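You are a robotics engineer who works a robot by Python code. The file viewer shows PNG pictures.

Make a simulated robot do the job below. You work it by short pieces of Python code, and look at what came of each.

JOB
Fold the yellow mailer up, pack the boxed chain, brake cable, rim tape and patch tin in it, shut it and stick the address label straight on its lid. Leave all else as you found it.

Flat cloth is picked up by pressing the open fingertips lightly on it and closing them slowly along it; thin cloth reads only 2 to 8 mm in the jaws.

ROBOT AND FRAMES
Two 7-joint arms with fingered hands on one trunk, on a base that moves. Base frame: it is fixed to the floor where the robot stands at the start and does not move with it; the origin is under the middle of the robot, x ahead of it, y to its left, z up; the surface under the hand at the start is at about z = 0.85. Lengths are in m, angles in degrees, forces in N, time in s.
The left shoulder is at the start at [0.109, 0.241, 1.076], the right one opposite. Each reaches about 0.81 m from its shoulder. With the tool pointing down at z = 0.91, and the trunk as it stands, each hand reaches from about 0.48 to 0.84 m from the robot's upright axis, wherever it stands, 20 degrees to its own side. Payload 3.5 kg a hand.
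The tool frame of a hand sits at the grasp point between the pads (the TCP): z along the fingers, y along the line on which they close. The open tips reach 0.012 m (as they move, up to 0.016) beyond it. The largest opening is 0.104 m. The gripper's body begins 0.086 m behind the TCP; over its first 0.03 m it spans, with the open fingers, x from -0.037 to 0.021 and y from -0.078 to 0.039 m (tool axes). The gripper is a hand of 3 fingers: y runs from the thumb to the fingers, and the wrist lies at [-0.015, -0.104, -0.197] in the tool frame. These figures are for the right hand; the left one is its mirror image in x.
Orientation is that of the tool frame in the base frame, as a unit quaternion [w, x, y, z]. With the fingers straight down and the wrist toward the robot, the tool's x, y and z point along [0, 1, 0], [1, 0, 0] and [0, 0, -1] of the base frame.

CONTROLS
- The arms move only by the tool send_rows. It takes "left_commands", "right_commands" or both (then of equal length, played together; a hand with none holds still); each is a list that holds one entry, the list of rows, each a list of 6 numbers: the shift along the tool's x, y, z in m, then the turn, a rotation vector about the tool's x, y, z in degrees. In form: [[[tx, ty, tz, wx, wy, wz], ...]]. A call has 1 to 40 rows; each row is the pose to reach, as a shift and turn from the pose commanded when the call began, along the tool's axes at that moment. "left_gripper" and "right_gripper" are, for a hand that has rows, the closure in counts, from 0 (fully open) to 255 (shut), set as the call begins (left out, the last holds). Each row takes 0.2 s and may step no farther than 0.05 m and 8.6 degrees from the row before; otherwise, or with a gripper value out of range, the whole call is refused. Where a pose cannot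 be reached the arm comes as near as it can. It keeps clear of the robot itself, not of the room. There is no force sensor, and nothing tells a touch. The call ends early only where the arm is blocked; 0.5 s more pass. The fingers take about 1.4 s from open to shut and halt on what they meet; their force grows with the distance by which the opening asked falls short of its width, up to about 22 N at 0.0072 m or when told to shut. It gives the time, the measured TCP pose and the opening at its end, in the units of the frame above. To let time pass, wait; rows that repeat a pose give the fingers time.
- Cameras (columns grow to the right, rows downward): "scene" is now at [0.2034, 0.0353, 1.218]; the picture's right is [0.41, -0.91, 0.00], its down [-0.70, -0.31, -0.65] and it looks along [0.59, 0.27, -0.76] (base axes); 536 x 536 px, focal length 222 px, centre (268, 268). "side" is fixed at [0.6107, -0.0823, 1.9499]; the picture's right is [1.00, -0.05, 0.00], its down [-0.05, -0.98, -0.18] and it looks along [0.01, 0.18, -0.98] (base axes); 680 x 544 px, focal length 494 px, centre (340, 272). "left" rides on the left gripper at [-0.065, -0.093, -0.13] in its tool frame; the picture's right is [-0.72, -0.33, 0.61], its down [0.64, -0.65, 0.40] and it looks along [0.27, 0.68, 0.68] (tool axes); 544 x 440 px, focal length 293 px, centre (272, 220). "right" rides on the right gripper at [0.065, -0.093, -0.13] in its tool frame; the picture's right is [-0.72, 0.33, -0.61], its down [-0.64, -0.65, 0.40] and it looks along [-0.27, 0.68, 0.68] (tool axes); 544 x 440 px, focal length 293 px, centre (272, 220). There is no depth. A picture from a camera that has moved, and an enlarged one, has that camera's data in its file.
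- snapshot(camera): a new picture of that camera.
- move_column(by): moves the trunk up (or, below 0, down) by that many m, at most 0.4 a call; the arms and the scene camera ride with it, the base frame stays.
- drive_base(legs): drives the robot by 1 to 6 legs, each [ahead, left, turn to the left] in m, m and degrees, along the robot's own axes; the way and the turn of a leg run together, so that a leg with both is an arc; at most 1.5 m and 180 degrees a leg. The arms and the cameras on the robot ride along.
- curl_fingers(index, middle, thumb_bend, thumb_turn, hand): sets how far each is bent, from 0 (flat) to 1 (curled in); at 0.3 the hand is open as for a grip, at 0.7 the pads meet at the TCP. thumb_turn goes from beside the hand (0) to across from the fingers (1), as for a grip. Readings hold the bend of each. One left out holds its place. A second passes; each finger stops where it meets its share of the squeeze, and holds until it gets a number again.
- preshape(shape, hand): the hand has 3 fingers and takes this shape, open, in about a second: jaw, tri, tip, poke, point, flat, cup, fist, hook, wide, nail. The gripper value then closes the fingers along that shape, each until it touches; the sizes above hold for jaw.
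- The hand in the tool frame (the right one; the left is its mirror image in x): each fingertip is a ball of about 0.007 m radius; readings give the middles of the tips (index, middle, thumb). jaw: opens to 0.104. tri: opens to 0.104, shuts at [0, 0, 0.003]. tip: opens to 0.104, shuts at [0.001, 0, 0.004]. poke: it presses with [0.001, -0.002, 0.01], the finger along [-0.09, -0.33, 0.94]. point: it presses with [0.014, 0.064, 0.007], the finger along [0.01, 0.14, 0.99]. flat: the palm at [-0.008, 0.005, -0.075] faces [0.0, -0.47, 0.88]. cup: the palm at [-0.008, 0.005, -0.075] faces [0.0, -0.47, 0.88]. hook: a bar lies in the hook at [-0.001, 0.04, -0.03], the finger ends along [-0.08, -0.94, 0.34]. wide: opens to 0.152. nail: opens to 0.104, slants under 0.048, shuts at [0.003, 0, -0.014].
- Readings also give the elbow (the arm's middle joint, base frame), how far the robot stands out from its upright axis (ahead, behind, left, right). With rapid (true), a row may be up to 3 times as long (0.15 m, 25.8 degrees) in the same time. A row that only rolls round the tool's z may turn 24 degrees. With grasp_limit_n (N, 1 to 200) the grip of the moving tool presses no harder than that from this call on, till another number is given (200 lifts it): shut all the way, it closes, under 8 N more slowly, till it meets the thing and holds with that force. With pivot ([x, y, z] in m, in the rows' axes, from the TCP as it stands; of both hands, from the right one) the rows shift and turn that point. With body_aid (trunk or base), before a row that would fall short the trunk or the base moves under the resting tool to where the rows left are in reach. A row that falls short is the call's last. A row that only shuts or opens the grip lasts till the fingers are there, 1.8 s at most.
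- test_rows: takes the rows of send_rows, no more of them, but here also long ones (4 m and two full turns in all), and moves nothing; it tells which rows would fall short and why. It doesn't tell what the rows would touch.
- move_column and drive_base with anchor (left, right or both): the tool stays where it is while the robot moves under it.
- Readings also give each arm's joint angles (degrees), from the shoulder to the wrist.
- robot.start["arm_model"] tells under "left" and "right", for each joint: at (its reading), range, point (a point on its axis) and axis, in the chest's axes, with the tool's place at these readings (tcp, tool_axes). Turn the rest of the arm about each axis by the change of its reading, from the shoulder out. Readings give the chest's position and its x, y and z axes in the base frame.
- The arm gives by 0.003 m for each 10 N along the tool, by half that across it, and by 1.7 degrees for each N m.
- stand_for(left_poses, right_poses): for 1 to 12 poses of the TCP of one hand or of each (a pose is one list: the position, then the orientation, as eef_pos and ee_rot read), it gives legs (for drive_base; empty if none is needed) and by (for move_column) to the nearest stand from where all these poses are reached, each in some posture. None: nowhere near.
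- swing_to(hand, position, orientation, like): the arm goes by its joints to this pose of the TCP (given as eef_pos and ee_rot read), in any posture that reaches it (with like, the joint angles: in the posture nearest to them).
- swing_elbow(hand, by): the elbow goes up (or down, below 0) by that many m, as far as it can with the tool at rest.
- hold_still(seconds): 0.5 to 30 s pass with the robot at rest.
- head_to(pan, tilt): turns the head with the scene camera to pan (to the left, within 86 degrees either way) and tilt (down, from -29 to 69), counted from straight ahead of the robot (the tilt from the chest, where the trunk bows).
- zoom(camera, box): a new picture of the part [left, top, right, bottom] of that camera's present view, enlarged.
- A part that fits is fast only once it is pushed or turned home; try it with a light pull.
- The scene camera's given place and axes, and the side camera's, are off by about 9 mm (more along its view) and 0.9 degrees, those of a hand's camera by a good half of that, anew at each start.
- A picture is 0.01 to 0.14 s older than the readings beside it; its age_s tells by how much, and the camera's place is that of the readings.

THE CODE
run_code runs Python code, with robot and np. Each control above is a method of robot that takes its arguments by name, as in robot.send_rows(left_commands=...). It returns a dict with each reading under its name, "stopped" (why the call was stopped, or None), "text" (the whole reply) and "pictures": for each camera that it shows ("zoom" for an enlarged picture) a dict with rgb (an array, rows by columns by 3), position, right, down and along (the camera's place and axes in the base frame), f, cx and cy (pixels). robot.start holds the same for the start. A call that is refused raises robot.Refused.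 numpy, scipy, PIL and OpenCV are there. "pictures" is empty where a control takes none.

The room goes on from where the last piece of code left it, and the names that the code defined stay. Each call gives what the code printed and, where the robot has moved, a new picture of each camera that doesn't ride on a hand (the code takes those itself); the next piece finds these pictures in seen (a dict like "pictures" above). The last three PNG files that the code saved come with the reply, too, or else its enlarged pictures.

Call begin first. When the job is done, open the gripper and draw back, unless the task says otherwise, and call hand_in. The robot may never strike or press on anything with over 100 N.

Request:
begin()

```text
The code runs in /workdir/runs/start0.
time_s: 0.0
left_eef_pos: [0.409, 0.2209, 1.0444]
left_ee_rot: [0.0, 0.707, 0.707, 0.0]
left_finger_gap: 0.1039
left_shape: jaw
left_bend: [0.3, 0.3, 0.3, 0.97]
left_fingertips: [[-0.006, 0.0587, 0.0036], [0.0115, 0.0583, 0.0041], [-0.0005, -0.0586, 0.0024]]
left_joint angles: [103.1, 54.2, -43.0, 139.4, 86.1, -115.2, 75.3]
left_elbow: [0.3024, 0.4722, 1.0944]
right_eef_pos: [0.4522, -0.1351, 1.0865]
right_ee_rot: [-0.001, 0.708, 0.707, 0.0]
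right_finger_gap: 0.1038
right_shape: jaw
right_bend: [0.3, 0.3, 0.3, 0.97]
right_fingertips: [[0.0059, 0.0584, 0.0033], [-0.0109, 0.0588, 0.0039], [-0.0001, -0.0589, 0.0024]]
right_joint angles: [117.2, 35.2, -57.5, 122.5, 82.0, -115.2, 79.9]
right_elbow: [0.3598, -0.3923, 1.1489]
trunk travel left (down, up): [-0.175, 0.579]
robot x, y, heading: [-0.0021, 0.0015, -0.1]
stands out: [0.529, 0.24, 0.546, 0.467]
chest position: [0.0895, 0.0005, 1.0799]
chest axes: [[0.9685, 0.0, -0.2489], [0.0, 1.0, 0.0], [0.2489, 0.0, 0.9685]]
head pan, tilt: [24.3, 49.7]
at 0 s; pictures: scene, side
```

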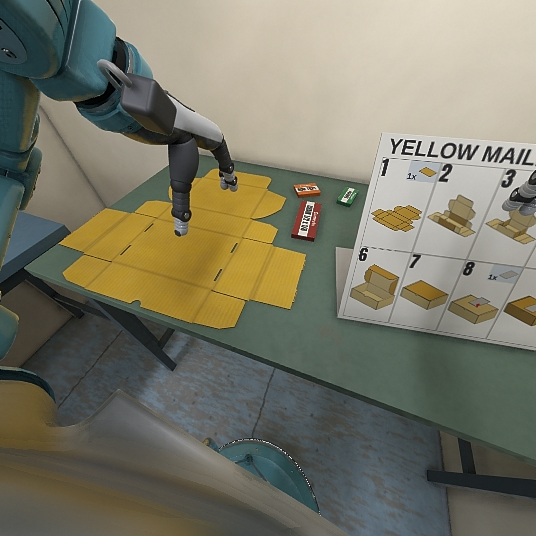

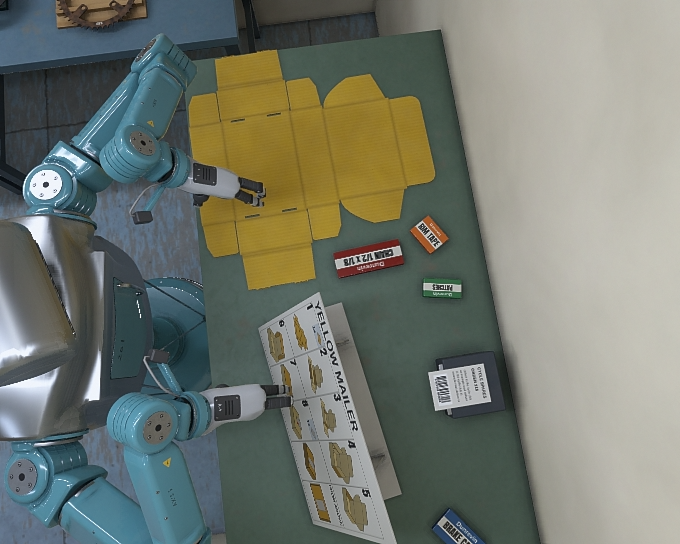

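```python
from PIL import Image
import json
def save(p,name):
    Image.fromarray(np.asarray(p['rgb']).astype(np.uint8)).save(name)
r=robot.zoom(camera='side',box=[170,30,470,300]); 
print(r['text'])
p=r['pictures']['zoom']; print({k:v for k,v in p.items() if k!='rgb'}, p['rgb'].shape)
save(p,'a.png')
r=robot.zoom(camera='side',box=[240,280,420,544]); save(r['pictures']['zoom'],'b.png')
r=robot.zoom(camera='scene',box=[330,120,536,360]); save(r['pictures']['zoom'],'c.png')
print(robot.start.keys())
print(robot.start['arm_model'])
```

```text
2.01 times; it has an f, cx and cy of its own
{'position': array([ 0.6107, -0.0823,  1.9499]), 'right': array([ 0.9987, -0.05  ,  0.    ]), 'down': array([-0.0492, -0.9829, -0.1777]), 'along': array([ 0.0089,  0.1775, -0.9841]), 'f': 996.0, 'cx': 380.3, 'cy': 487.6, 'age_s': 0.07} (544, 680, 3)
dict_keys(['stopped', 'text', 'time_s', 'left_eef_pos', 'left_ee_rot', 'left_finger_gap', 'left_shape', 'left_bend', 'left_fingertips', 'left_joint angles', 'left_elbow', 'right_eef_pos', 'right_ee_rot', 'right_finger_gap', 'right_shape', 'right_bend', 'right_fingertips', 'right_joint angles', 'right_elbow', 'trunk travel left (down, up)', 'robot x, y, heading', 'stands out', 'chest position', 'chest axes', 'head pan, tilt', 'pictures', 'arm_model'])
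{'left': {'at': [103.06, 54.23, -42.99, 139.36, 86.11, -115.17, 75.26], 'range': [[-66.0, 170.0], [-23.0, 147.0], [-147.0, 147.0], [2.0, 144.0], [-164.0, 164.0], [-115.0, 115.0], [-172.0, 172.0]], 'point': [[0.02, 0.1735, 0.0], [0.02, 0.2405, 0.0], [0.0715, 0.3139, 0.012], [0.2025, 0.4738, 0.0639], [0.2045, 0.4023, 0.1243], [0.1687, 0.2366, 0.2086], [0.2117, 0.2366, 0.1743]], 'axis': [[0.0, -1.0, 0.0], [-0.226, 0.0, 0.9741], [-0.5694, -0.8113, -0.1321], [0.7322, -0.4276, -0.5302], [0.1887, 0.8753, -0.4453], [-0.6032, -0.2545, -0.7559], [-0.7817, 0.0, 0.6237]], 'slides': [False, False, False, False, False, False, False], 'tcp': [0.319, 0.2215, 0.0436], 'tool_axes': [[0.0, 1.0, 0.0], [0.9685, 0.0, 0.2489], [0.2489, 0.0, -0.9685]]}, 'right': {'at': [117.16, 35.18, -57.5, 122.54, 81.96, -115.16, 79.88], 'range': [[-66.0, 170.0], [-23.0, 147.0], [-147.0, 147.0], [2.0, 144.0], [-164.0, 164.0], [-115.0, 115.0], [-172.0, 172.0]], 'point': [[0.02, -0.1735, 0.0], [0.02, -0.2405, 0.0], [0.0858, -0.2927, 0.0338], [0.2447, -0.3945, 0.1326], [0.2444, -0.3184, 0.1872], [0.2003, -0.1497, 0.2609], [0.2432, -0.1497, 0.2266]], 'axis': [[0.0, -1.0, 0.0], [0.4564, 0.0, -0.8898], [0.7272, -0.5762, 0.3731], [-0.6604, -0.4391, 0.6091], [-0.2333, 0.891, 0.3894], [0.6144, -0.1753, 0.7693], [0.7814, 0.0001, -0.6241]], 'slides': [False, False, False, False, False, False, False], 'tcp': [0.3504, -0.1346, 0.0958], 'tool_axes': [[-0.0004, 1.0, -0.0003], [0.9686, 0.0005, 0.2485], [0.2485, -0.0002, -0.9686]]}}
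at 0 s; pictures: a.png, b.png, c.png
```

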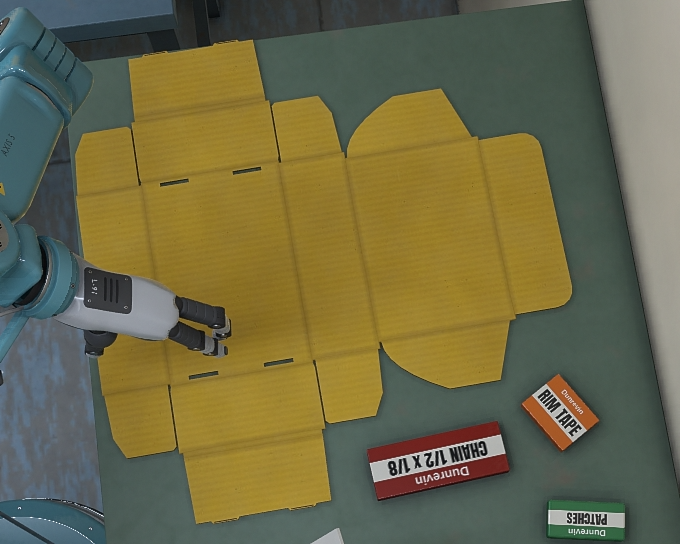

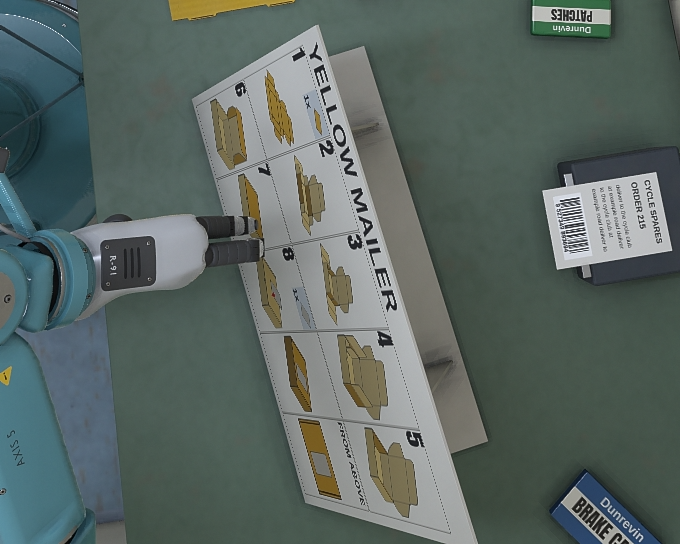

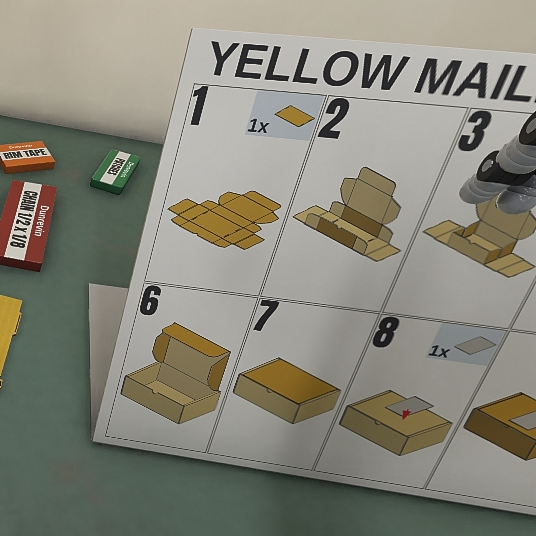

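```python
from scipy.spatial.transform import Rotation as Rot
S={'r':robot.start}
def upd(r):
    if 'left_eef_pos' in r: S['r']=r
    return r
def q2R(q): return Rot.from_quat([q[1],q[2],q[3],q[0]]).as_matrix()
def R2q(R):
    q=Rot.from_matrix(R).as_quat(); return [float(q[3]),float(q[0]),float(q[1]),float(q[2])]
r=upd(robot.head_to(pan=-20,tilt=40))
print(r['text']); print(r['pictures'].keys())
r=robot.snapshot(camera='scene'); save(r['pictures']['scene'],'a.png')
r=robot.snapshot(camera='right'); save(r['pictures']['right'],'b.png')
r=robot.snapshot(camera='left'); save(r['pictures']['left'],'c.png')
print(r.keys())
```

```text
time_s: 1.5
left_eef_pos: [0.409, 0.2209, 1.0444]
left_ee_rot: [0.0, 0.707, 0.707, 0.0]
left_finger_gap: 0.1039
left_shape: jaw
left_bend: [0.3, 0.3, 0.3, 0.97]
left_fingertips: [[-0.006, 0.0587, 0.0036], [0.0115, 0.0583, 0.0041], [-0.0005, -0.0586, 0.0024]]
left_joint angles: [103.1, 54.2, -43.0, 139.4, 86.1, -115.2, 75.3]
left_elbow: [0.3024, 0.4722, 1.0944]
right_eef_pos: [0.4522, -0.1351, 1.0866]
right_ee_rot: [-0.001, 0.708, 0.707, 0.0]
right_finger_gap: 0.1038
right_shape: jaw
right_bend: [0.3, 0.3, 0.3, 0.97]
right_fingertips: [[0.0059, 0.0584, 0.0033], [-0.0109, 0.0588, 0.0039], [-0.0001, -0.0589, 0.0024]]
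right_joint angles: [117.2, 35.2, -57.5, 122.5, 82.0, -115.2, 79.9]
right_elbow: [0.3598, -0.3923, 1.1489]
trunk travel left (down, up): [-0.175, 0.579]
robot x, y, heading: [-0.0021, 0.0015, -0.1]
stands out: [0.529, 0.24, 0.546, 0.467]
chest position: [0.0895, 0.0005, 1.0799]
chest axes: [[0.9685, 0.0, -0.2489], [0.0, 1.0, 0.0], [0.2489, 0.0, 0.9685]]
head pan, tilt: [-19.9, 40.1]
dict_keys([])
dict_keys(['stopped', 'text', 'taken', 'pictures'])
at 2 s; pictures: scene, side, a.png, b.png, c.png
```

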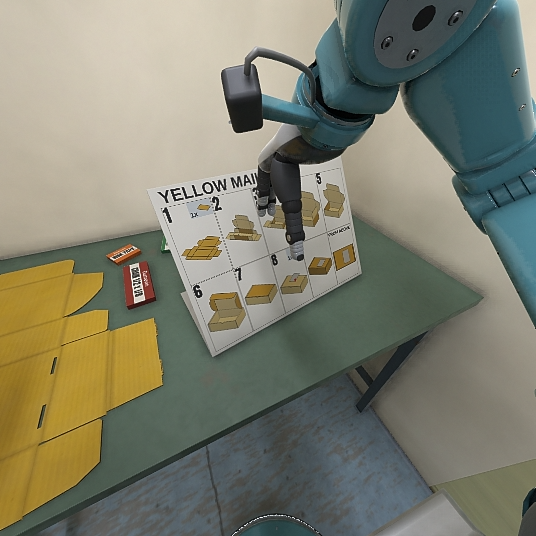

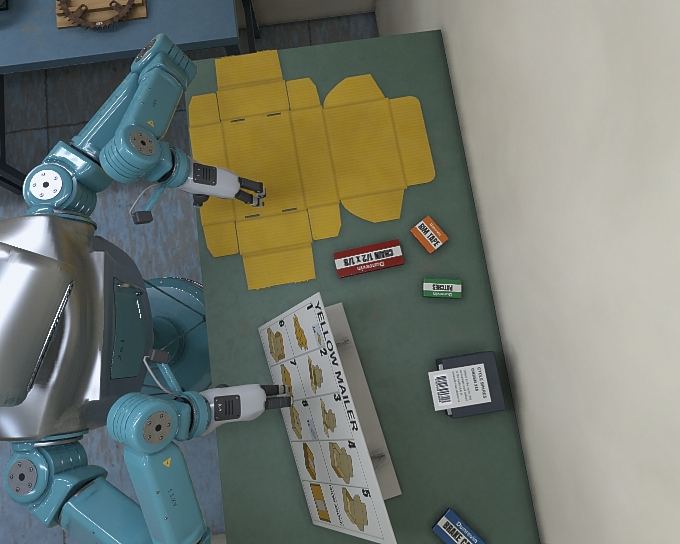

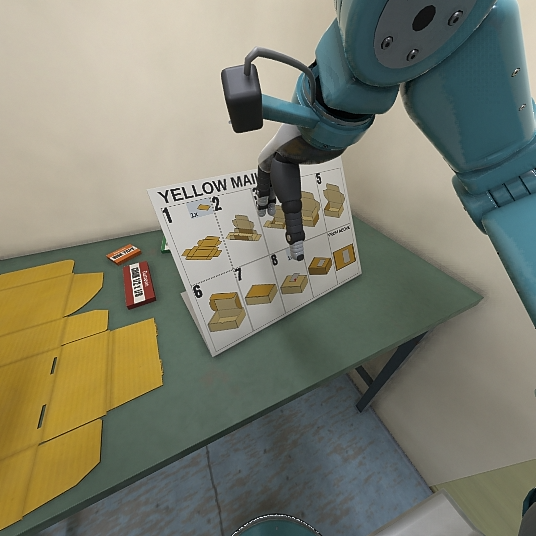

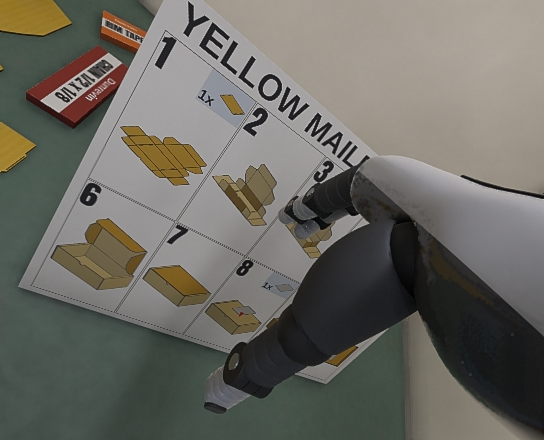

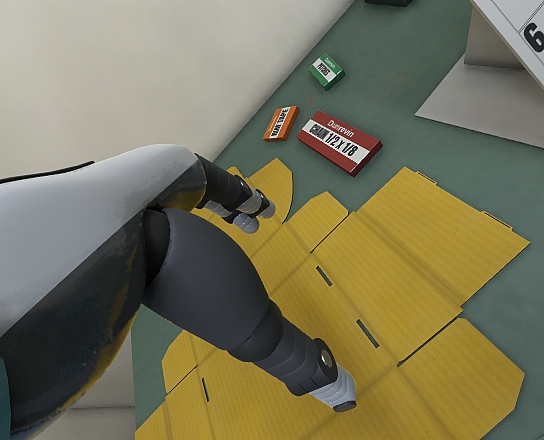

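```python
import cv2
CMD={}
def meas(h):
    r=S['r']; return np.array(r[h+'_eef_pos'],float), q2R(r[h+'_ee_rot'])
def sync(h=None):
    for k in ([h] if h else ['left','right']): CMD[k]=meas(k)
sync()
def interp(p0,R0,p1,R1,step=0.04,ang=7.5,n=None):
    rv=Rot.from_matrix(R0.T@R1).as_rotvec()
    if n is None:
        n=max(1,int(np.ceil(max(np.linalg.norm(p1-p0)/step,np.degrees(np.linalg.norm(rv))/ang)-1e-9)))
    return [(p0+(p1-p0)*i/n, R0@Rot.from_rotvec(rv*i/n).as_matrix()) for i in range(1,n+1)]
def torows(h,poses,base=None):
    p0,R0=base if base is not None else CMD[h]
    return [[float(v) for v in list(R0.T@(p-p0))+list(np.degrees(Rot.from_matrix(R0.T@R).as_rotvec()))] for p,R in poses]
def status(hs=('left','right')):
    r=S['r']
    for h in hs:
        p,R=meas(h); pc,Rc=CMD[h]
        print(f" {h[0].upper()} p={np.round(p,4)} err={np.round((p-pc)*1000,1)}mm {np.degrees(Rot.from_matrix(Rc.T@R).magnitude()):.1f}deg gap={r[h+'_finger_gap']} J={r[h+'_joint angles']}")
def play(L=None,Rr=None,lg=None,rg=None,quiet=False,**kw):
    n=max(len(L) if L else 0,len(Rr) if Rr else 0)
    if L: L=list(L)+[L[-1]]*(n-len(L))
    if Rr: Rr=list(Rr)+[Rr[-1]]*(n-len(Rr))
    for i in range(0,n,40):
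        a=dict(kw)
        if L:
            a['left_commands']=[torows('left',L[i:i+40])]
            if lg is not None: a['left_gripper']=int(lg)
        if Rr:
            a['right_commands']=[torows('right',Rr[i:i+40])]
            if rg is not None: a['right_gripper']=int(rg)
        r=upd(robot.send_rows(**a))
        if L: CMD['left']=L[i:i+40][-1]
        if Rr: CMD['right']=Rr[i:i+40][-1]
        if r['stopped']:
            print('STOPPED:',r['stopped']); status(); 
            if L: sync('left')
            if Rr: sync('right')
            return r
    if not quiet: status([h for h,x in (('left',L),('right',Rr)) if x])
    return r
def path(h,wps,step=0.04,ang=7.5,start=None):
    p0,R0=start if start is not None else CMD[h]; out=[]
    for w in wps:
        p1=np.array(w[0],float); R1=w[1] if len(w)>1 and w[1] is not None else R0
        out+=interp(p0,R0,p1,R1,step,ang); p0,R0=p1,R1
    return out
def go(h,p,R=None,g=None,step=0.04,ang=7.5,**kw):
    P=path(h,[(p,R)],step,ang)
    return play(L=P,lg=g,**kw) if h=='left' else play(Rr=P,rg=g,**kw)
def test(h,poses):
    return robot.test_rows(**{h+'_commands':[torows(h,poses)]})['text']
def snap(cam,name=None):
    p=robot.snapshot(camera=cam)['pictures'][cam]
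    if name: save(p,name)
    return p
def zoom(cam,box,name=None):
    p=robot.zoom(camera=cam,box=[int(b) for b in box])['pictures']['zoom']
    if name: save(p,name)
    return p
def ray(c,u,v):
    d=np.array(c['along'])+np.array(c['right'])*(u-c['cx'])/c['f']+np.array(c['down'])*(v-c['cy'])/c['f']
    return np.array(c['position'],float),d/np.linalg.norm(d)
def onz(c,u,v,z):
    o,d=ray(c,u,v); return o+d*(z-o[2])/d[2]
def proj(c,P):
    d=np.array(P,float)-np.array(c['position']); w=d@np.array(c['along'])
    return np.array([c['cx']+c['f']*(d@np.array(c['right']))/w, c['cy']+c['f']*(d@np.array(c['down']))/w])
def tri(obs):
    A=np.zeros((3,3));b=np.zeros(3)
    for c,u,v in obs:
        o,d=ray(c,u,v); M=np.eye(3)-np.outer(d,d); A+=M; b+=M@o
    P=np.linalg.solve(A,b); return P,[np.round(proj(c,P)-[u,v],1) for c,u,v in obs]
np.set_printoptions(suppress=True,precision=4,linewidth=160)
p,R=CMD['right']
P=path('right',[(p+[-0.02,-0.12,0.16],R)])
print(test('right',P))
r=play(Rr=P)
print(r['pictures'].keys())
zoom('scene',[140,150,370,370],'a.png')
```

```text
every row is in reach
right fingertips at the last pose, as now bent (base frame): [[0.491, -0.248, 1.244], [0.492, -0.265, 1.243], [0.374, -0.254, 1.245]]
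 R p=[ 0.4317 -0.2538  1.2462] err=[-0.5  1.3 -0.4]mm 0.1deg gap=0.1038 J=[152.8, 48.8, -74.7, 96.5, 101.0, -112.5, 50.9]
dict_keys([])
at 3 s; pictures: scene, side, a.png
```

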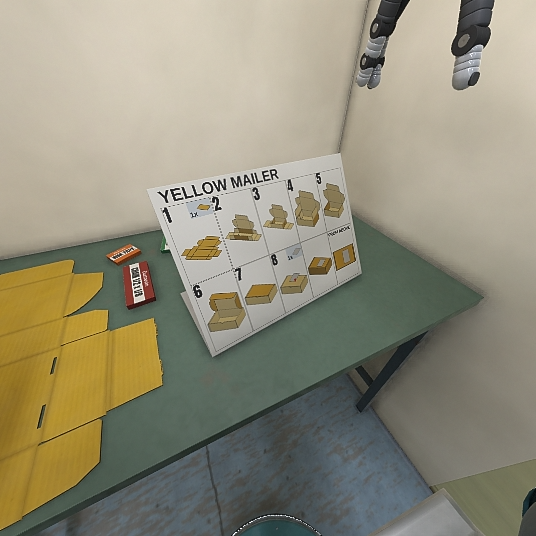

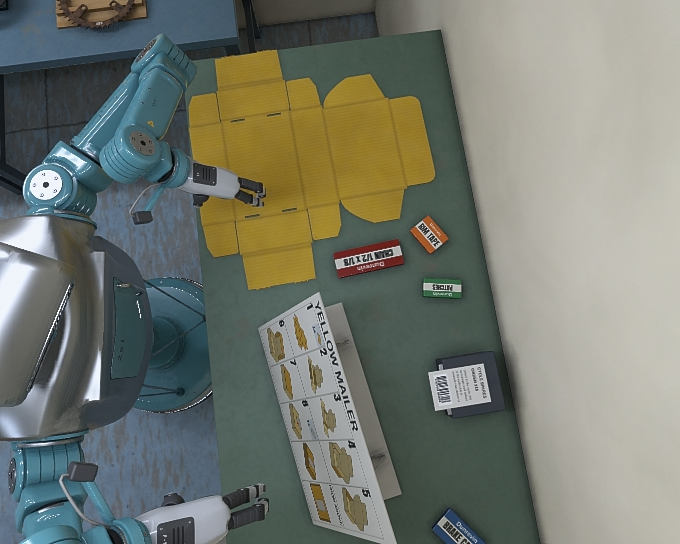

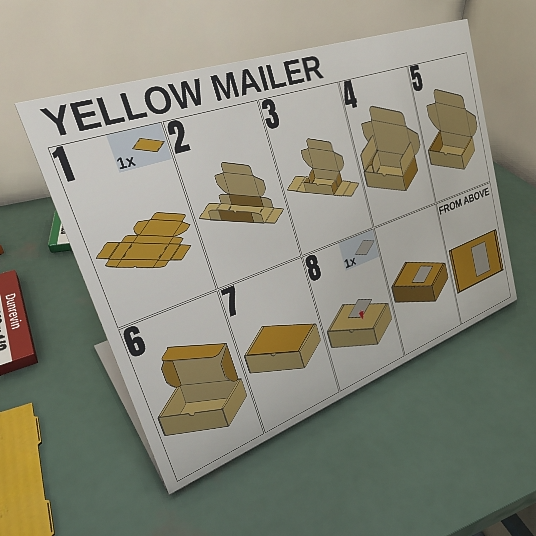

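```python
zoom('scene',[215,185,305,275],'a.png')
zoom('scene',[275,165,365,255],'b.png')
zoom('scene',[275,220,365,310],'c.png')
```

```text
at 3 s; pictures: a.png, b.png, c.png
```

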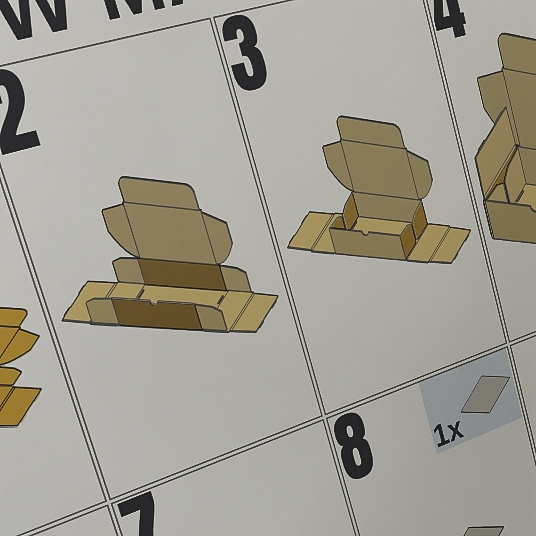

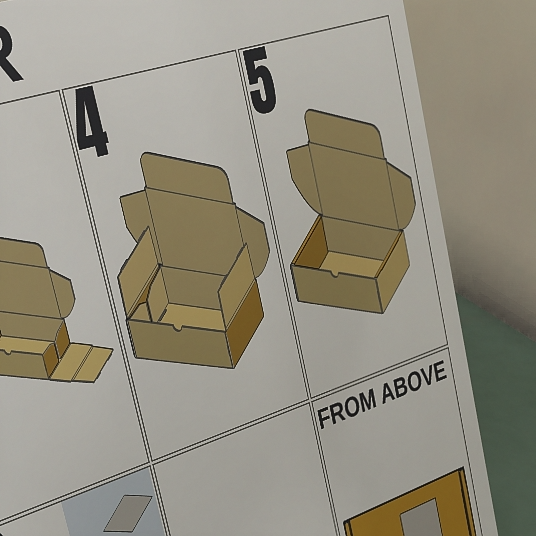

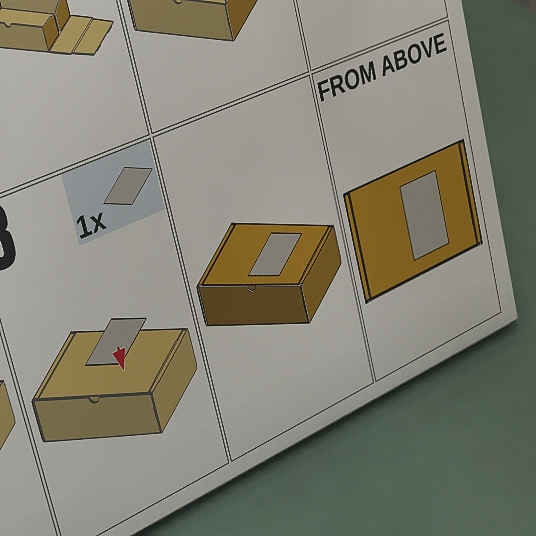

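```python
p=zoom('side',[265,300,405,544]); im=Image.fromarray(p['rgb']).rotate(90+0,expand=True); im.save('a.png')
zoom('side',[410,335,530,431],'b.png')
zoom('side',[410,450,530,544],'c.png')
```

```text
at 3 s; pictures: a.png, b.png, c.png
```

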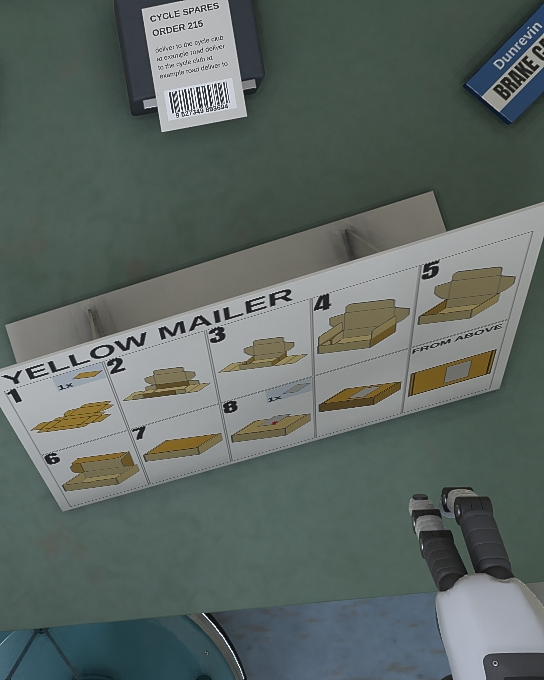

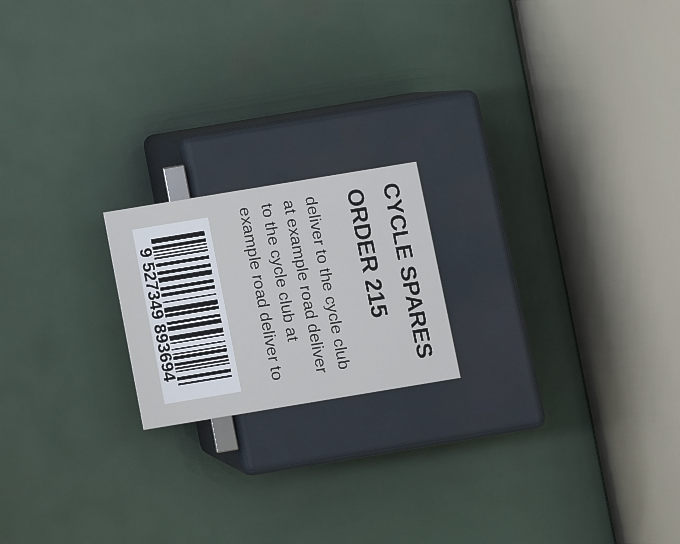

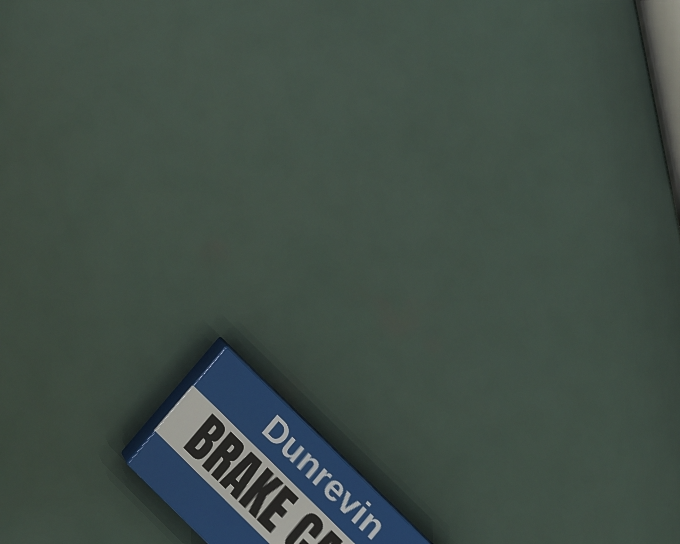

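```python
p,R=CMD['left']
P=path('left',[(p+[0.0,0.0,0.2],R)])
print(test('left',P))
r=play(L=P)
upd(robot.head_to(pan=80,tilt=35)); snap('scene','a.png')
upd(robot.head_to(pan=-80,tilt=35)); snap('scene','b.png')
upd(robot.head_to(pan=40,tilt=45)); 
```

```text
every row is in reach
left fingertips at the last pose, as now bent (base frame): [[0.467, 0.215, 1.241], [0.468, 0.232, 1.24], [0.35, 0.221, 1.242]]
 L p=[0.4098 0.2214 1.2449] err=[0.8 0.5 0.5]mm 0.0deg gap=0.1039 J=[150.5, 45.4, -68.8, 100.8, 102.7, -115.7, 59.5]
at 12 s; pictures: scene, side, a.png, b.png
```

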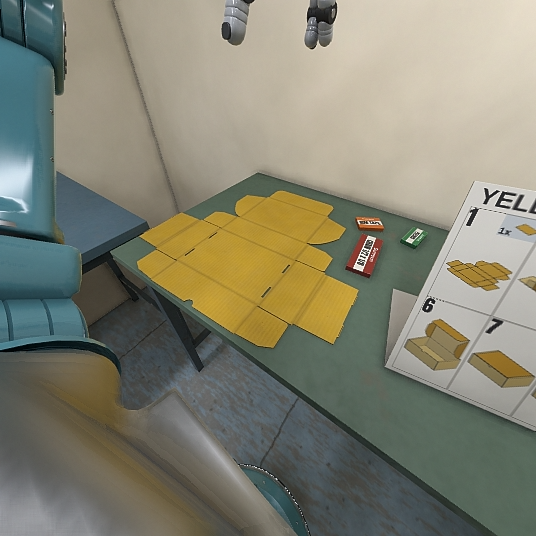

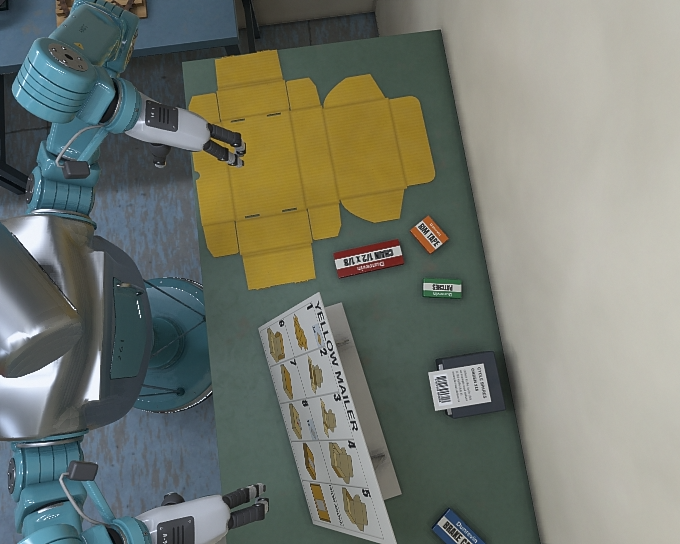

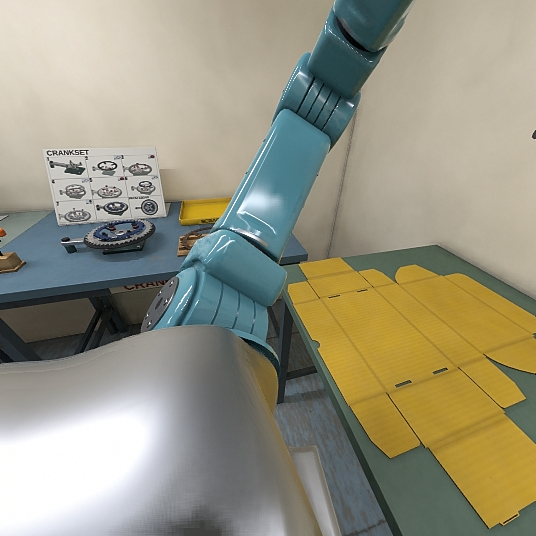

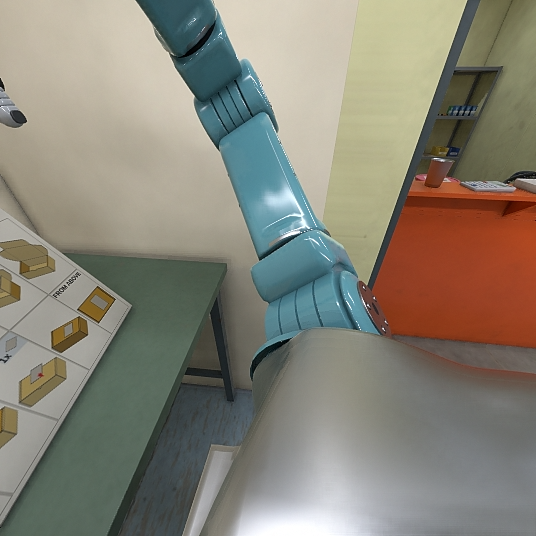

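```python
Z1=zoom('side',[180,185,320,297],'a.png')
Z2=zoom('side',[180,40,320,152],'b.png')
Z3=zoom('side',[270,65,480,233],'c.png')
for z in (Z1,Z2,Z3): print(z['f'],z['cx'],z['cy'])
SIDE0=snap('side')
```

```text
2401.1 777.1 422.6
2401.1 777.1 1126.9
1600.7 226.7 670.3
at 12 s; pictures: a.png, b.png, c.png
```

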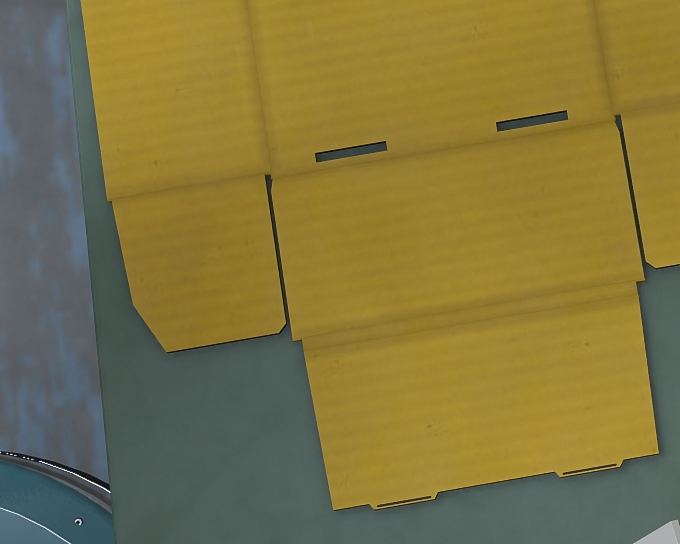

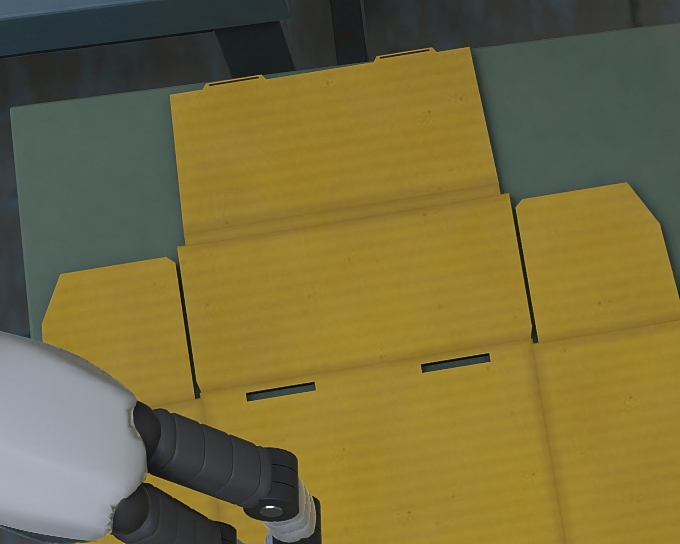

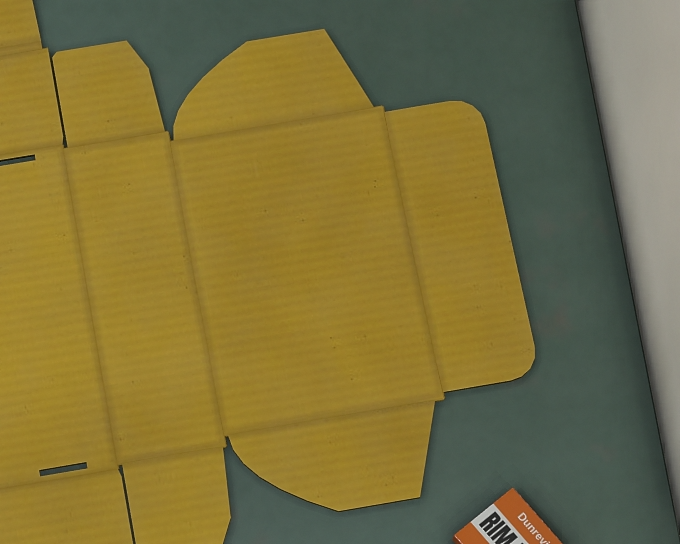

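```python
zt=0.852
pts={
'botFR':(Z1,271,176),'botBR':(Z1,617,118),'botFL':(Z2,200,397),'botBL':(Z2,535,342),
'frontTopR':(Z1,108,200),'earFR_o1':(Z1,134,305),'earFR_o2':(Z1,166,352),'earFR_o3':(Z1,281,333),'earFR_h':(Z1,266,175),
'sideR_F':(Z1,293,340),'sideR_B':(Z1,644,281),'innR_F':(Z1,333,510),'innR_B':(Z1,659,453),'spineF':(Z1,305,353),'spineB':(Z1,639,297),
'tabR1a':(Z1,375,510),'tabR1b':(Z1,436,499),'tabR2a':(Z1,560,477),'tabR2b':(Z1,621,466),
'slotR1a':(Z1,315,153),'slotR1b':(Z1,316,162),'slotR1c':(Z1,387,150),'slotR2a':(Z1,497,123),'slotR2c':(Z1,568,119),
'sideL_F':(Z2,178,247),'sideL_B':(Z2,509,194),'innL_F':(Z2,170,95),'innL_B':(Z2,470,47),
'slotL1a':(Z2,246,394),'slotL1c':(Z2,316,390),'earBL1':(Z2,626,182),'earBL2':(Z2,659,223),
'lidhL':(Z3,172,141),'lidhR':(Z3,228,436),'backTopL':(Z3,168,131),'backTopR':(Z3,226,447),'lidfL':(Z3,384,107),'lidfR':(Z3,443,399),
'tuckL':(Z3,485,122),'tuckR':(Z3,535,352),'tuckLs':(Z3,455,101),'tuckRs':(Z3,515,380),'dustL1':(Z3,247,41),'dustL2':(Z3,324,29),'dustL3':(Z3,374,107),'dustR1':(Z3,339,511),'dustR2':(Z3,420,497),'dustR3':(Z3,435,402),
'tabFL':(Z2,10,108),'tabFront':(Z1,114,540),'tabBack1':(Z3,577,0),'tabBack2':(Z3,678,540),'tabBL':(SIDE0,441,30),'tabFront2':(SIDE0,226,540)}
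W={k:onz(c,u,v,zt) for k,(c,u,v) in pts.items()}
C=(W['botFR']+W['botBR']+W['botFL']+W['botBL'])/4
ey=(W['botFL']+W['botBL']-W['botFR']-W['botBR']);ey/=np.linalg.norm(ey); ex=np.cross(ey,[0,0,1])
print(C,np.degrees(np.arctan2(ex[1],ex[0])))
for k,v in W.items(): print(k,v[:2],np.round([(v-C)@ex*1000,(v-C)@ey*1000],1))
for k,(u,v) in dict(chain=(368,258),rim=(429,233),patch=(442,288),label=(459,386),brake=(455,530),board1=(259,329),boardfoot=(342,303),blue=(238,37),blue2=(0,72)).items(): print(k,onz(SIDE0,u,v,0.86))
```

```text
[0.4539 0.3805 0.852 ] 7.208080074169107
botFR [0.3873 0.2462] [ -83.  -124.9]
botBR [0.552  0.2665] [  83.  -125.3]
botFL [0.3555 0.4941] [-83.4 125.1]
botBL [0.5209 0.5151] [ 83.4 125.1]
frontTopR [0.3102 0.2383] [-160.4 -123. ]
earFR_o1 [0.3223 0.1868] [-154.8 -175.7]
earFR_o2 [0.3372 0.1635] [-143.  -200.7]
earFR_o3 [0.391  0.1699] [ -88.9 -201. ]
earFR_h [0.3849 0.2468] [ -85.2 -124. ]
sideR_F [0.3965 0.1662] [ -83.8 -205.3]
sideR_B [0.5616 0.1863] [  82.5 -206.1]
innR_F [0.4138 0.085 ] [ -76.8 -288.1]
innR_B [0.5652 0.1042] [  75.8 -288.1]
spineF [0.4021 0.1597] [ -79.1 -212.5]
spineB [0.5589 0.1788] [  78.9 -213.3]
tabR1a [0.4332 0.0841] [ -57.7 -291.5]
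tabR1b [0.4615 0.0878] [ -29.2 -291.3]
tabR2a [0.519  0.0952] [  28.8 -291.2]
tabR2b [0.5474 0.0989] [  57.4 -291. ]
slotR1a [0.4083 0.2565] [ -60.9 -117.3]
slotR1b [0.4087 0.252 ] [ -61.  -121.8]
slotR1c [0.4424 0.2562] [ -27.  -121.8]
slotR2a [0.4949 0.2669] [  26.4 -117.8]
slotR2c [0.5287 0.2672] [  59.9 -121.7]
sideL_F [0.3452 0.575 ] [-83.5 206.6]
sideL_B [0.5105 0.5956] [ 83.1 206.3]
innL_F [0.3416 0.6586] [-76.5 290. ]
innL_B [0.4933 0.6778] [ 76.3 290. ]
slotL1a [0.3781 0.4946] [-60.9 122.7]
slotL1c [0.4125 0.495 ] [-26.7 118.8]
earBL1 [0.5692 0.5992] [141.8 202.5]
earBL2 [0.5847 0.576 ] [154.3 177.6]
lidhL [0.6001 0.516 ] [162.  116.1]
lidhR [0.6301 0.2859] [ 162.9 -115.9]
backTopL [0.5975 0.5241] [160.4 124.5]
backTopR [0.6282 0.2778] [ 160.1 -123.7]
lidfL [0.7589 0.5354] [322.  115.4]
lidfR [0.7859 0.3059] [ 320.  -115.6]
tuckL [0.833  0.5196] [393.5  90.4]
tuckR [0.8549 0.3381] [392.5 -92.3]
tuckLs [0.812  0.5376] [375.  110.9]
tuckRs [0.8387 0.3176] [ 373.9 -110.6]
dustL1 [0.6598 0.5941] [231.1 186.1]
dustL2 [0.7181 0.6011] [289.8 185.7]
dustL3 [0.7514 0.5358] [314.6 116.7]
dustR1 [0.706  0.2265] [ 230.7 -184.4]
dustR2 [0.7641 0.2339] [ 289.4 -184.4]
dustR3 [0.7799 0.304 ] [ 313.8 -116.8]
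tabFL [0.2612 0.6554] [-156.7  296.9]
tabFront [0.3129 0.0761] [-178.1 -284.3]
tabBack1 [0.9101 0.6155] [482.  175.9]
tabBack2 [0.9441 0.1933] [ 462.9 -247.2]
tabBL [0.9008 0.7113] [484.9 272.2]
tabFront2 [ 0.3586 -0.4317] [-196.5 -793.8]
chain [0.6851 0.1431 0.86  ]
rim [0.8271 0.1941 0.86  ]
patch [0.8457 0.0667 0.86  ]
label [ 0.8637 -0.1474  0.86  ]
brake [ 0.8289 -0.4337  0.86  ]
board1 [ 0.4366 -0.0038  0.86  ]
boardfoot [0.6215 0.0444 0.86  ]
blue [0.4001 0.7114 0.86  ]
blue2 [-0.1756  0.646   0.86  ]
at 12 s; pictures: none, as the robot has not moved
```

```python
r=upd(robot.move_column(by=0.15)); print(r['text']); sync()
r=upd(robot.drive_base(legs=[[-0.15,0.0,0],[0,0.28,0],[0,0,7.3]])); print(r['text']); sync()
upd(robot.head_to(pan=0,tilt=45));
```

```text
time_s: 14.6
left_eef_pos: [0.4115, 0.2217, 1.3925]
left_ee_rot: [0.001, 0.708, 0.706, -0.002]
left_finger_gap: 0.1039
left_shape: jaw
left_bend: [0.3, 0.3, 0.3, 0.97]
left_fingertips: [[-0.006, 0.0587, 0.0036], [0.0115, 0.0583, 0.0041], [-0.0005, -0.0586, 0.0024]]
left_joint angles: [135.5, 41.7, -66.0, 93.8, 93.8, -115.1, 53.5]
left_elbow: [0.2399, 0.4216, 1.3898]
right_eef_pos: [0.4346, -0.2541, 1.3961]
right_ee_rot: [-0.003, 0.707, 0.707, 0.0]
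right_finger_gap: 0.1034
right_shape: jaw
right_bend: [0.3, 0.3, 0.3, 0.97]
right_fingertips: [[0.0059, 0.0584, 0.0033], [-0.0109, 0.0588, 0.0039], [-0.0001, -0.0589, 0.0024]]
right_joint angles: [133.1, 43.3, -64.7, 88.7, 89.4, -115.2, 45.4]
right_elbow: [0.2423, -0.4311, 1.3802]
trunk travel left (down, up): [-0.325, 0.429]
robot x, y, heading: [-0.002, 0.0015, -0.1]
stands out: [0.51, 0.24, 0.496, 0.504]
chest position: [0.0407, 0.0006, 1.2296]
chest axes: [[0.9939, 0.0, -0.1099], [0.0, 1.0, 0.0], [0.1099, 0.0, 0.9939]]
head pan, tilt: [39.9, 45.0]
time_s: 18.4
left_eef_pos: [0.2267, 0.5542, 1.3928]
left_ee_rot: [0.0, 0.661, 0.751, 0.0]
left_finger_gap: 0.1039
left_shape: jaw
left_bend: [0.3, 0.3, 0.3, 0.97]
left_fingertips: [[-0.006, 0.0587, 0.0036], [0.0115, 0.0583, 0.0041], [-0.0005, -0.0586, 0.0024]]
left_joint angles: [135.6, 41.5, -66.1, 93.8, 93.7, -115.3, 53.5]
left_elbow: [0.0335, 0.7286, 1.3914]
right_eef_pos: [0.3108, 0.0843, 1.3974]
right_ee_rot: [-0.001, 0.661, 0.75, 0.001]
right_finger_gap: 0.1034
right_shape: jaw
right_bend: [0.3, 0.3, 0.3, 0.97]
right_fingertips: [[0.0059, 0.0584, 0.0033], [-0.0109, 0.0588, 0.0039], [-0.0001, -0.0589, 0.0024]]
right_joint angles: [133.2, 43.2, -64.7, 88.5, 89.4, -115.2, 45.2]
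right_elbow: [0.1401, -0.1115, 1.3784]
trunk travel left (down, up): [-0.324, 0.43]
robot x, y, heading: [-0.1511, 0.2795, 7.2]
stands out: [0.509, 0.24, 0.496, 0.503]
chest position: [-0.1129, 0.2872, 1.2297]
chest axes: [[0.9859, 0.1265, -0.1091], [-0.1273, 0.9919, -0.0004], [0.1082, 0.0142, 0.994]]
head pan, tilt: [39.9, 45.0]
at 20 s; pictures: scene, side
```

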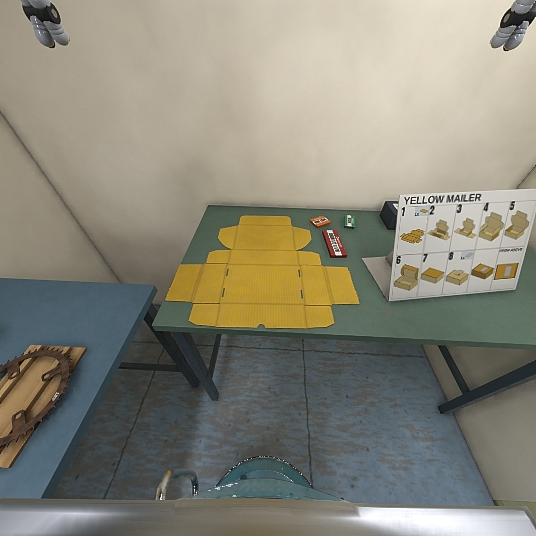

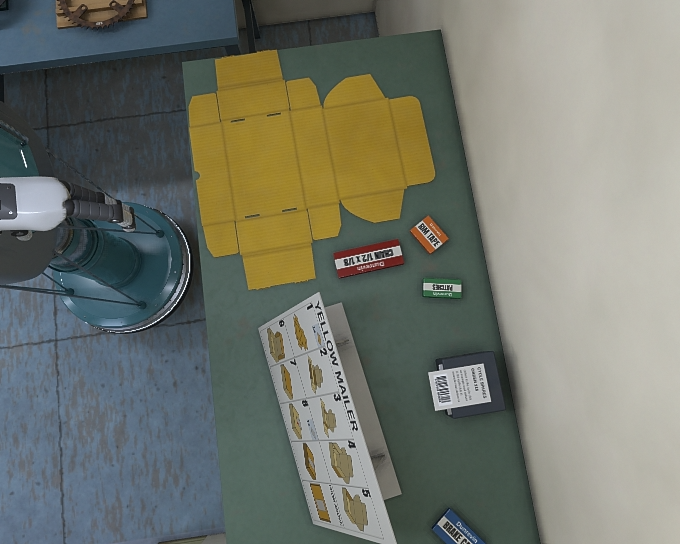

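```python
from scipy.optimize import least_squares
AM=robot.start['arm_model']
def chest():
    r=S['r']; A=np.array(r['chest axes']).T; U,_,Vt=np.linalg.svd(A); return np.array(r['chest position']),U@Vt
def rodr(a,t):
    K=np.array([[0,-a[2],a[1]],[a[2],0,-a[0]],[-a[1],a[0],0]]); return np.eye(3)+np.sin(t)*K+(1-np.cos(t))*K@K
AMP={h:dict(at=np.array(AM[h]['at']),pt=np.array(AM[h]['point']),ax=np.array([np.array(a)/np.linalg.norm(a) for a in AM[h]['axis']]),tcp=np.array(AM[h]['tcp']),R=Rot.from_matrix(np.array(AM[h]['tool_axes']).T).as_matrix(),rg=np.array(AM[h]['range'])) for h in ('left','right')}
def fk(h,q,ch=None,full=False):
    m=AMP[h]; t,R=ch if ch is not None else chest(); t=t.copy(); R=R.copy(); pts=[];axs=[]
    for i in range(7):
        pts.append(R@m['pt'][i]+t); axs.append(R@m['ax'][i])
        Ri=rodr(m['ax'][i],np.radians(q[i]-m['at'][i]))
        t=t+R@(m['pt'][i]-Ri@m['pt'][i]); R=R@Ri
    p=R@m['tcp']+t; Rt=R@m['R']
    return (p,Rt,np.array(pts),np.array(axs)) if full else (p,Rt)
def ik(h,p,R,q0=None,ch=None,it=60,margin=2):
    m=AMP[h]; q=np.array(q0 if q0 is not None else S['r'][h+'_joint angles'],float); ch=ch or chest()
    lo=m['rg'][:,0]+margin; hi=m['rg'][:,1]-margin; q=np.clip(q,lo,hi)
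    for k in range(it):
        pp,RR,pts,axs=fk(h,q,ch,True)
        e=np.r_[p-pp,0.25*Rot.from_matrix(R@RR.T).as_rotvec()]
        if np.linalg.norm(e)<2e-4: break
        J=np.r_[np.cross(axs,pp-pts).T,0.25*axs.T]
        free=np.ones(7,bool)
        for _ in range(3):
            Jf=J*free; dq=Jf.T@np.linalg.solve(Jf@Jf.T+3e-4*np.eye(6),e); dq=np.degrees(dq)
            bad=((q<=lo+1e-6)&(dq<0))|((q>=hi-1e-6)&(dq>0))
            if not (bad&free).any(): break
            free&=~bad
        dq*=min(1,15/max(1e-9,np.abs(dq).max())); q=np.clip(q+dq,lo,hi)
    return q,np.linalg.norm(e[:3])*1000,np.degrees(np.linalg.norm(e[3:])*4),pts
for h in ('left','right'):
    p,R,pts,axs=fk(h,S['r'][h+'_joint angles'],full=True); pm,Rm=meas(h); print(p-pm,np.degrees(Rot.from_matrix(R.T@Rm).magnitude()))
    print([np.round(R.T@(x-p),3) for x in pts[3:]], [np.round(R.T@x,2) for x in axs[4:]])
# box frame
BX={'c':np.array([0.4539,0.3805,0.85]),'th':7.2}
def BR(): return Rot.from_euler('z',BX['th'],degrees=True).as_matrix()
def B(u,v,w): return BX['c']+BR()@np.array([u,v,w])/1000
def toB(p): return BR().T@(np.array(p)-BX['c'])*1000
R0=np.array([[0,1,0],[1,0,0],[0,0,-1.]]).T
def ORI(yaw=0,pitch=0,roll=0):
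    # yaw about vertical (left +); pitch: + tips fingers forward (away from wrist); roll: + tips the fingertips to the left
    return BR()@Rot.from_euler('z',yaw,degrees=True).as_matrix()@Rot.from_euler('x',roll,degrees=True).as_matrix()@Rot.from_euler('y',-pitch,degrees=True).as_matrix()@R0
print(ORI(0,30,0)[:,2],ORI(0,0,30)[:,2])
L=path('left',[(B(-60,170,170),ORI(0,0,0))]); Rr=path('right',[(B(-60,-170,170),ORI(0,0,0))])
print(test('left',L)); print(test('right',Rr))
```

```text
[-0.0004 -0.0004  0.0005] 0.1196179737625625
[array([ 0.2  , -0.169,  0.003]), array([ 0.153, -0.137, -0.071]), array([ 0.015, -0.104, -0.197]), array([ 0.015, -0.071, -0.153])] [array([ 0.73, -0.17,  0.66]), array([-0.59, -0.64,  0.48]), array([ 0. , -0.6, -0.8])]
[-0.001   0.0011 -0.0007] 0.20635165759125068
[array([-0.174, -0.191,  0.016]), array([-0.137, -0.152, -0.06 ]), array([-0.015, -0.104, -0.197]), array([-0.015, -0.071, -0.153])] [array([ 0.64,  0.25, -0.72]), array([-0.7 ,  0.57, -0.43]), array([-0. ,  0.6,  0.8])]
[ 0.4961  0.0627 -0.866 ] [-0.0627  0.4961 -0.866 ]
every row is in reach
left fingertips at the last pose, as now bent (base frame): [[0.431, 0.542, 1.018], [0.43, 0.559, 1.017], [0.315, 0.533, 1.019]]
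every row is in reach
right fingertips at the last pose, as now bent (base frame): [[0.471, 0.218, 1.016], [0.474, 0.201, 1.015], [0.356, 0.197, 1.017]]
at 20 s; pictures: scene, side
```

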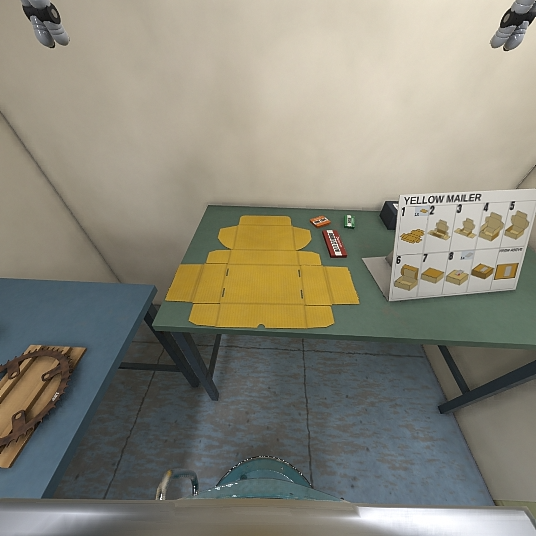

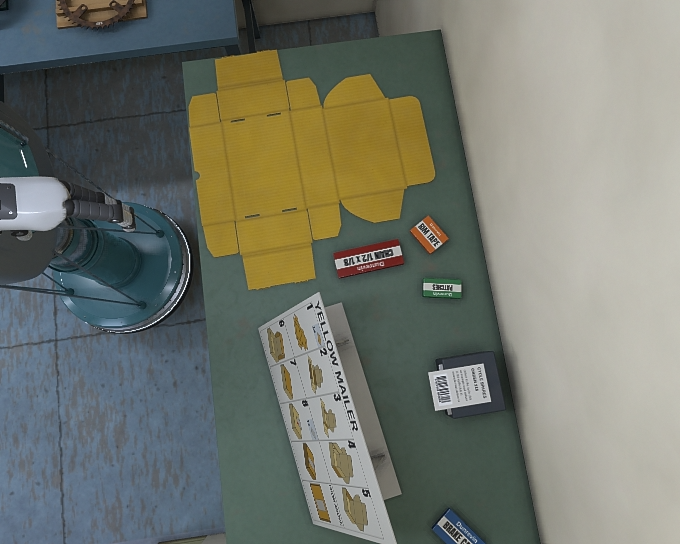

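```python
CAL=[]
def rec(cams,tag=''):
    out=[]
    for c in cams:
        p=dict(snap(c)); p['cam']=c; p['tag']=tag
        if c in('left','right'): p['pose']=meas(c); p['tips']=S['r'][c+'_fingertips']
        p['read']={k:v for k,v in S['r'].items() if k not in('pictures','text')}
        out.append(p)
    return out
r=play(L=L,Rr=Rr)
CAL+=rec(['left','right','scene','side'],'p1')
save(CAL[0],'a.png'); save(CAL[1],'b.png')
print(S['r']['chest position'],S['r']['left_elbow'],S['r']['right_elbow'])
```

```text
L p=[0.3749 0.5401 1.0191] err=[ 1.8 -1.5 -0.9]mm 0.1deg gap=0.1039 J=[97.6, 45.5, -93.2, 106.8, 56.3, -71.2, 67.8]
 R p=[0.4147 0.2044 1.0193] err=[-1.   0.1 -0.7]mm 0.1deg gap=0.1034 J=[96.1, 39.2, -91.7, 105.9, 54.6, -74.8, 72.1]
[-0.1123, 0.2862, 1.2284] [0.0821, 0.7508, 1.2303] [0.2094, -0.0852, 1.2261]
at 23 s; pictures: scene, side, a.png, b.png
```

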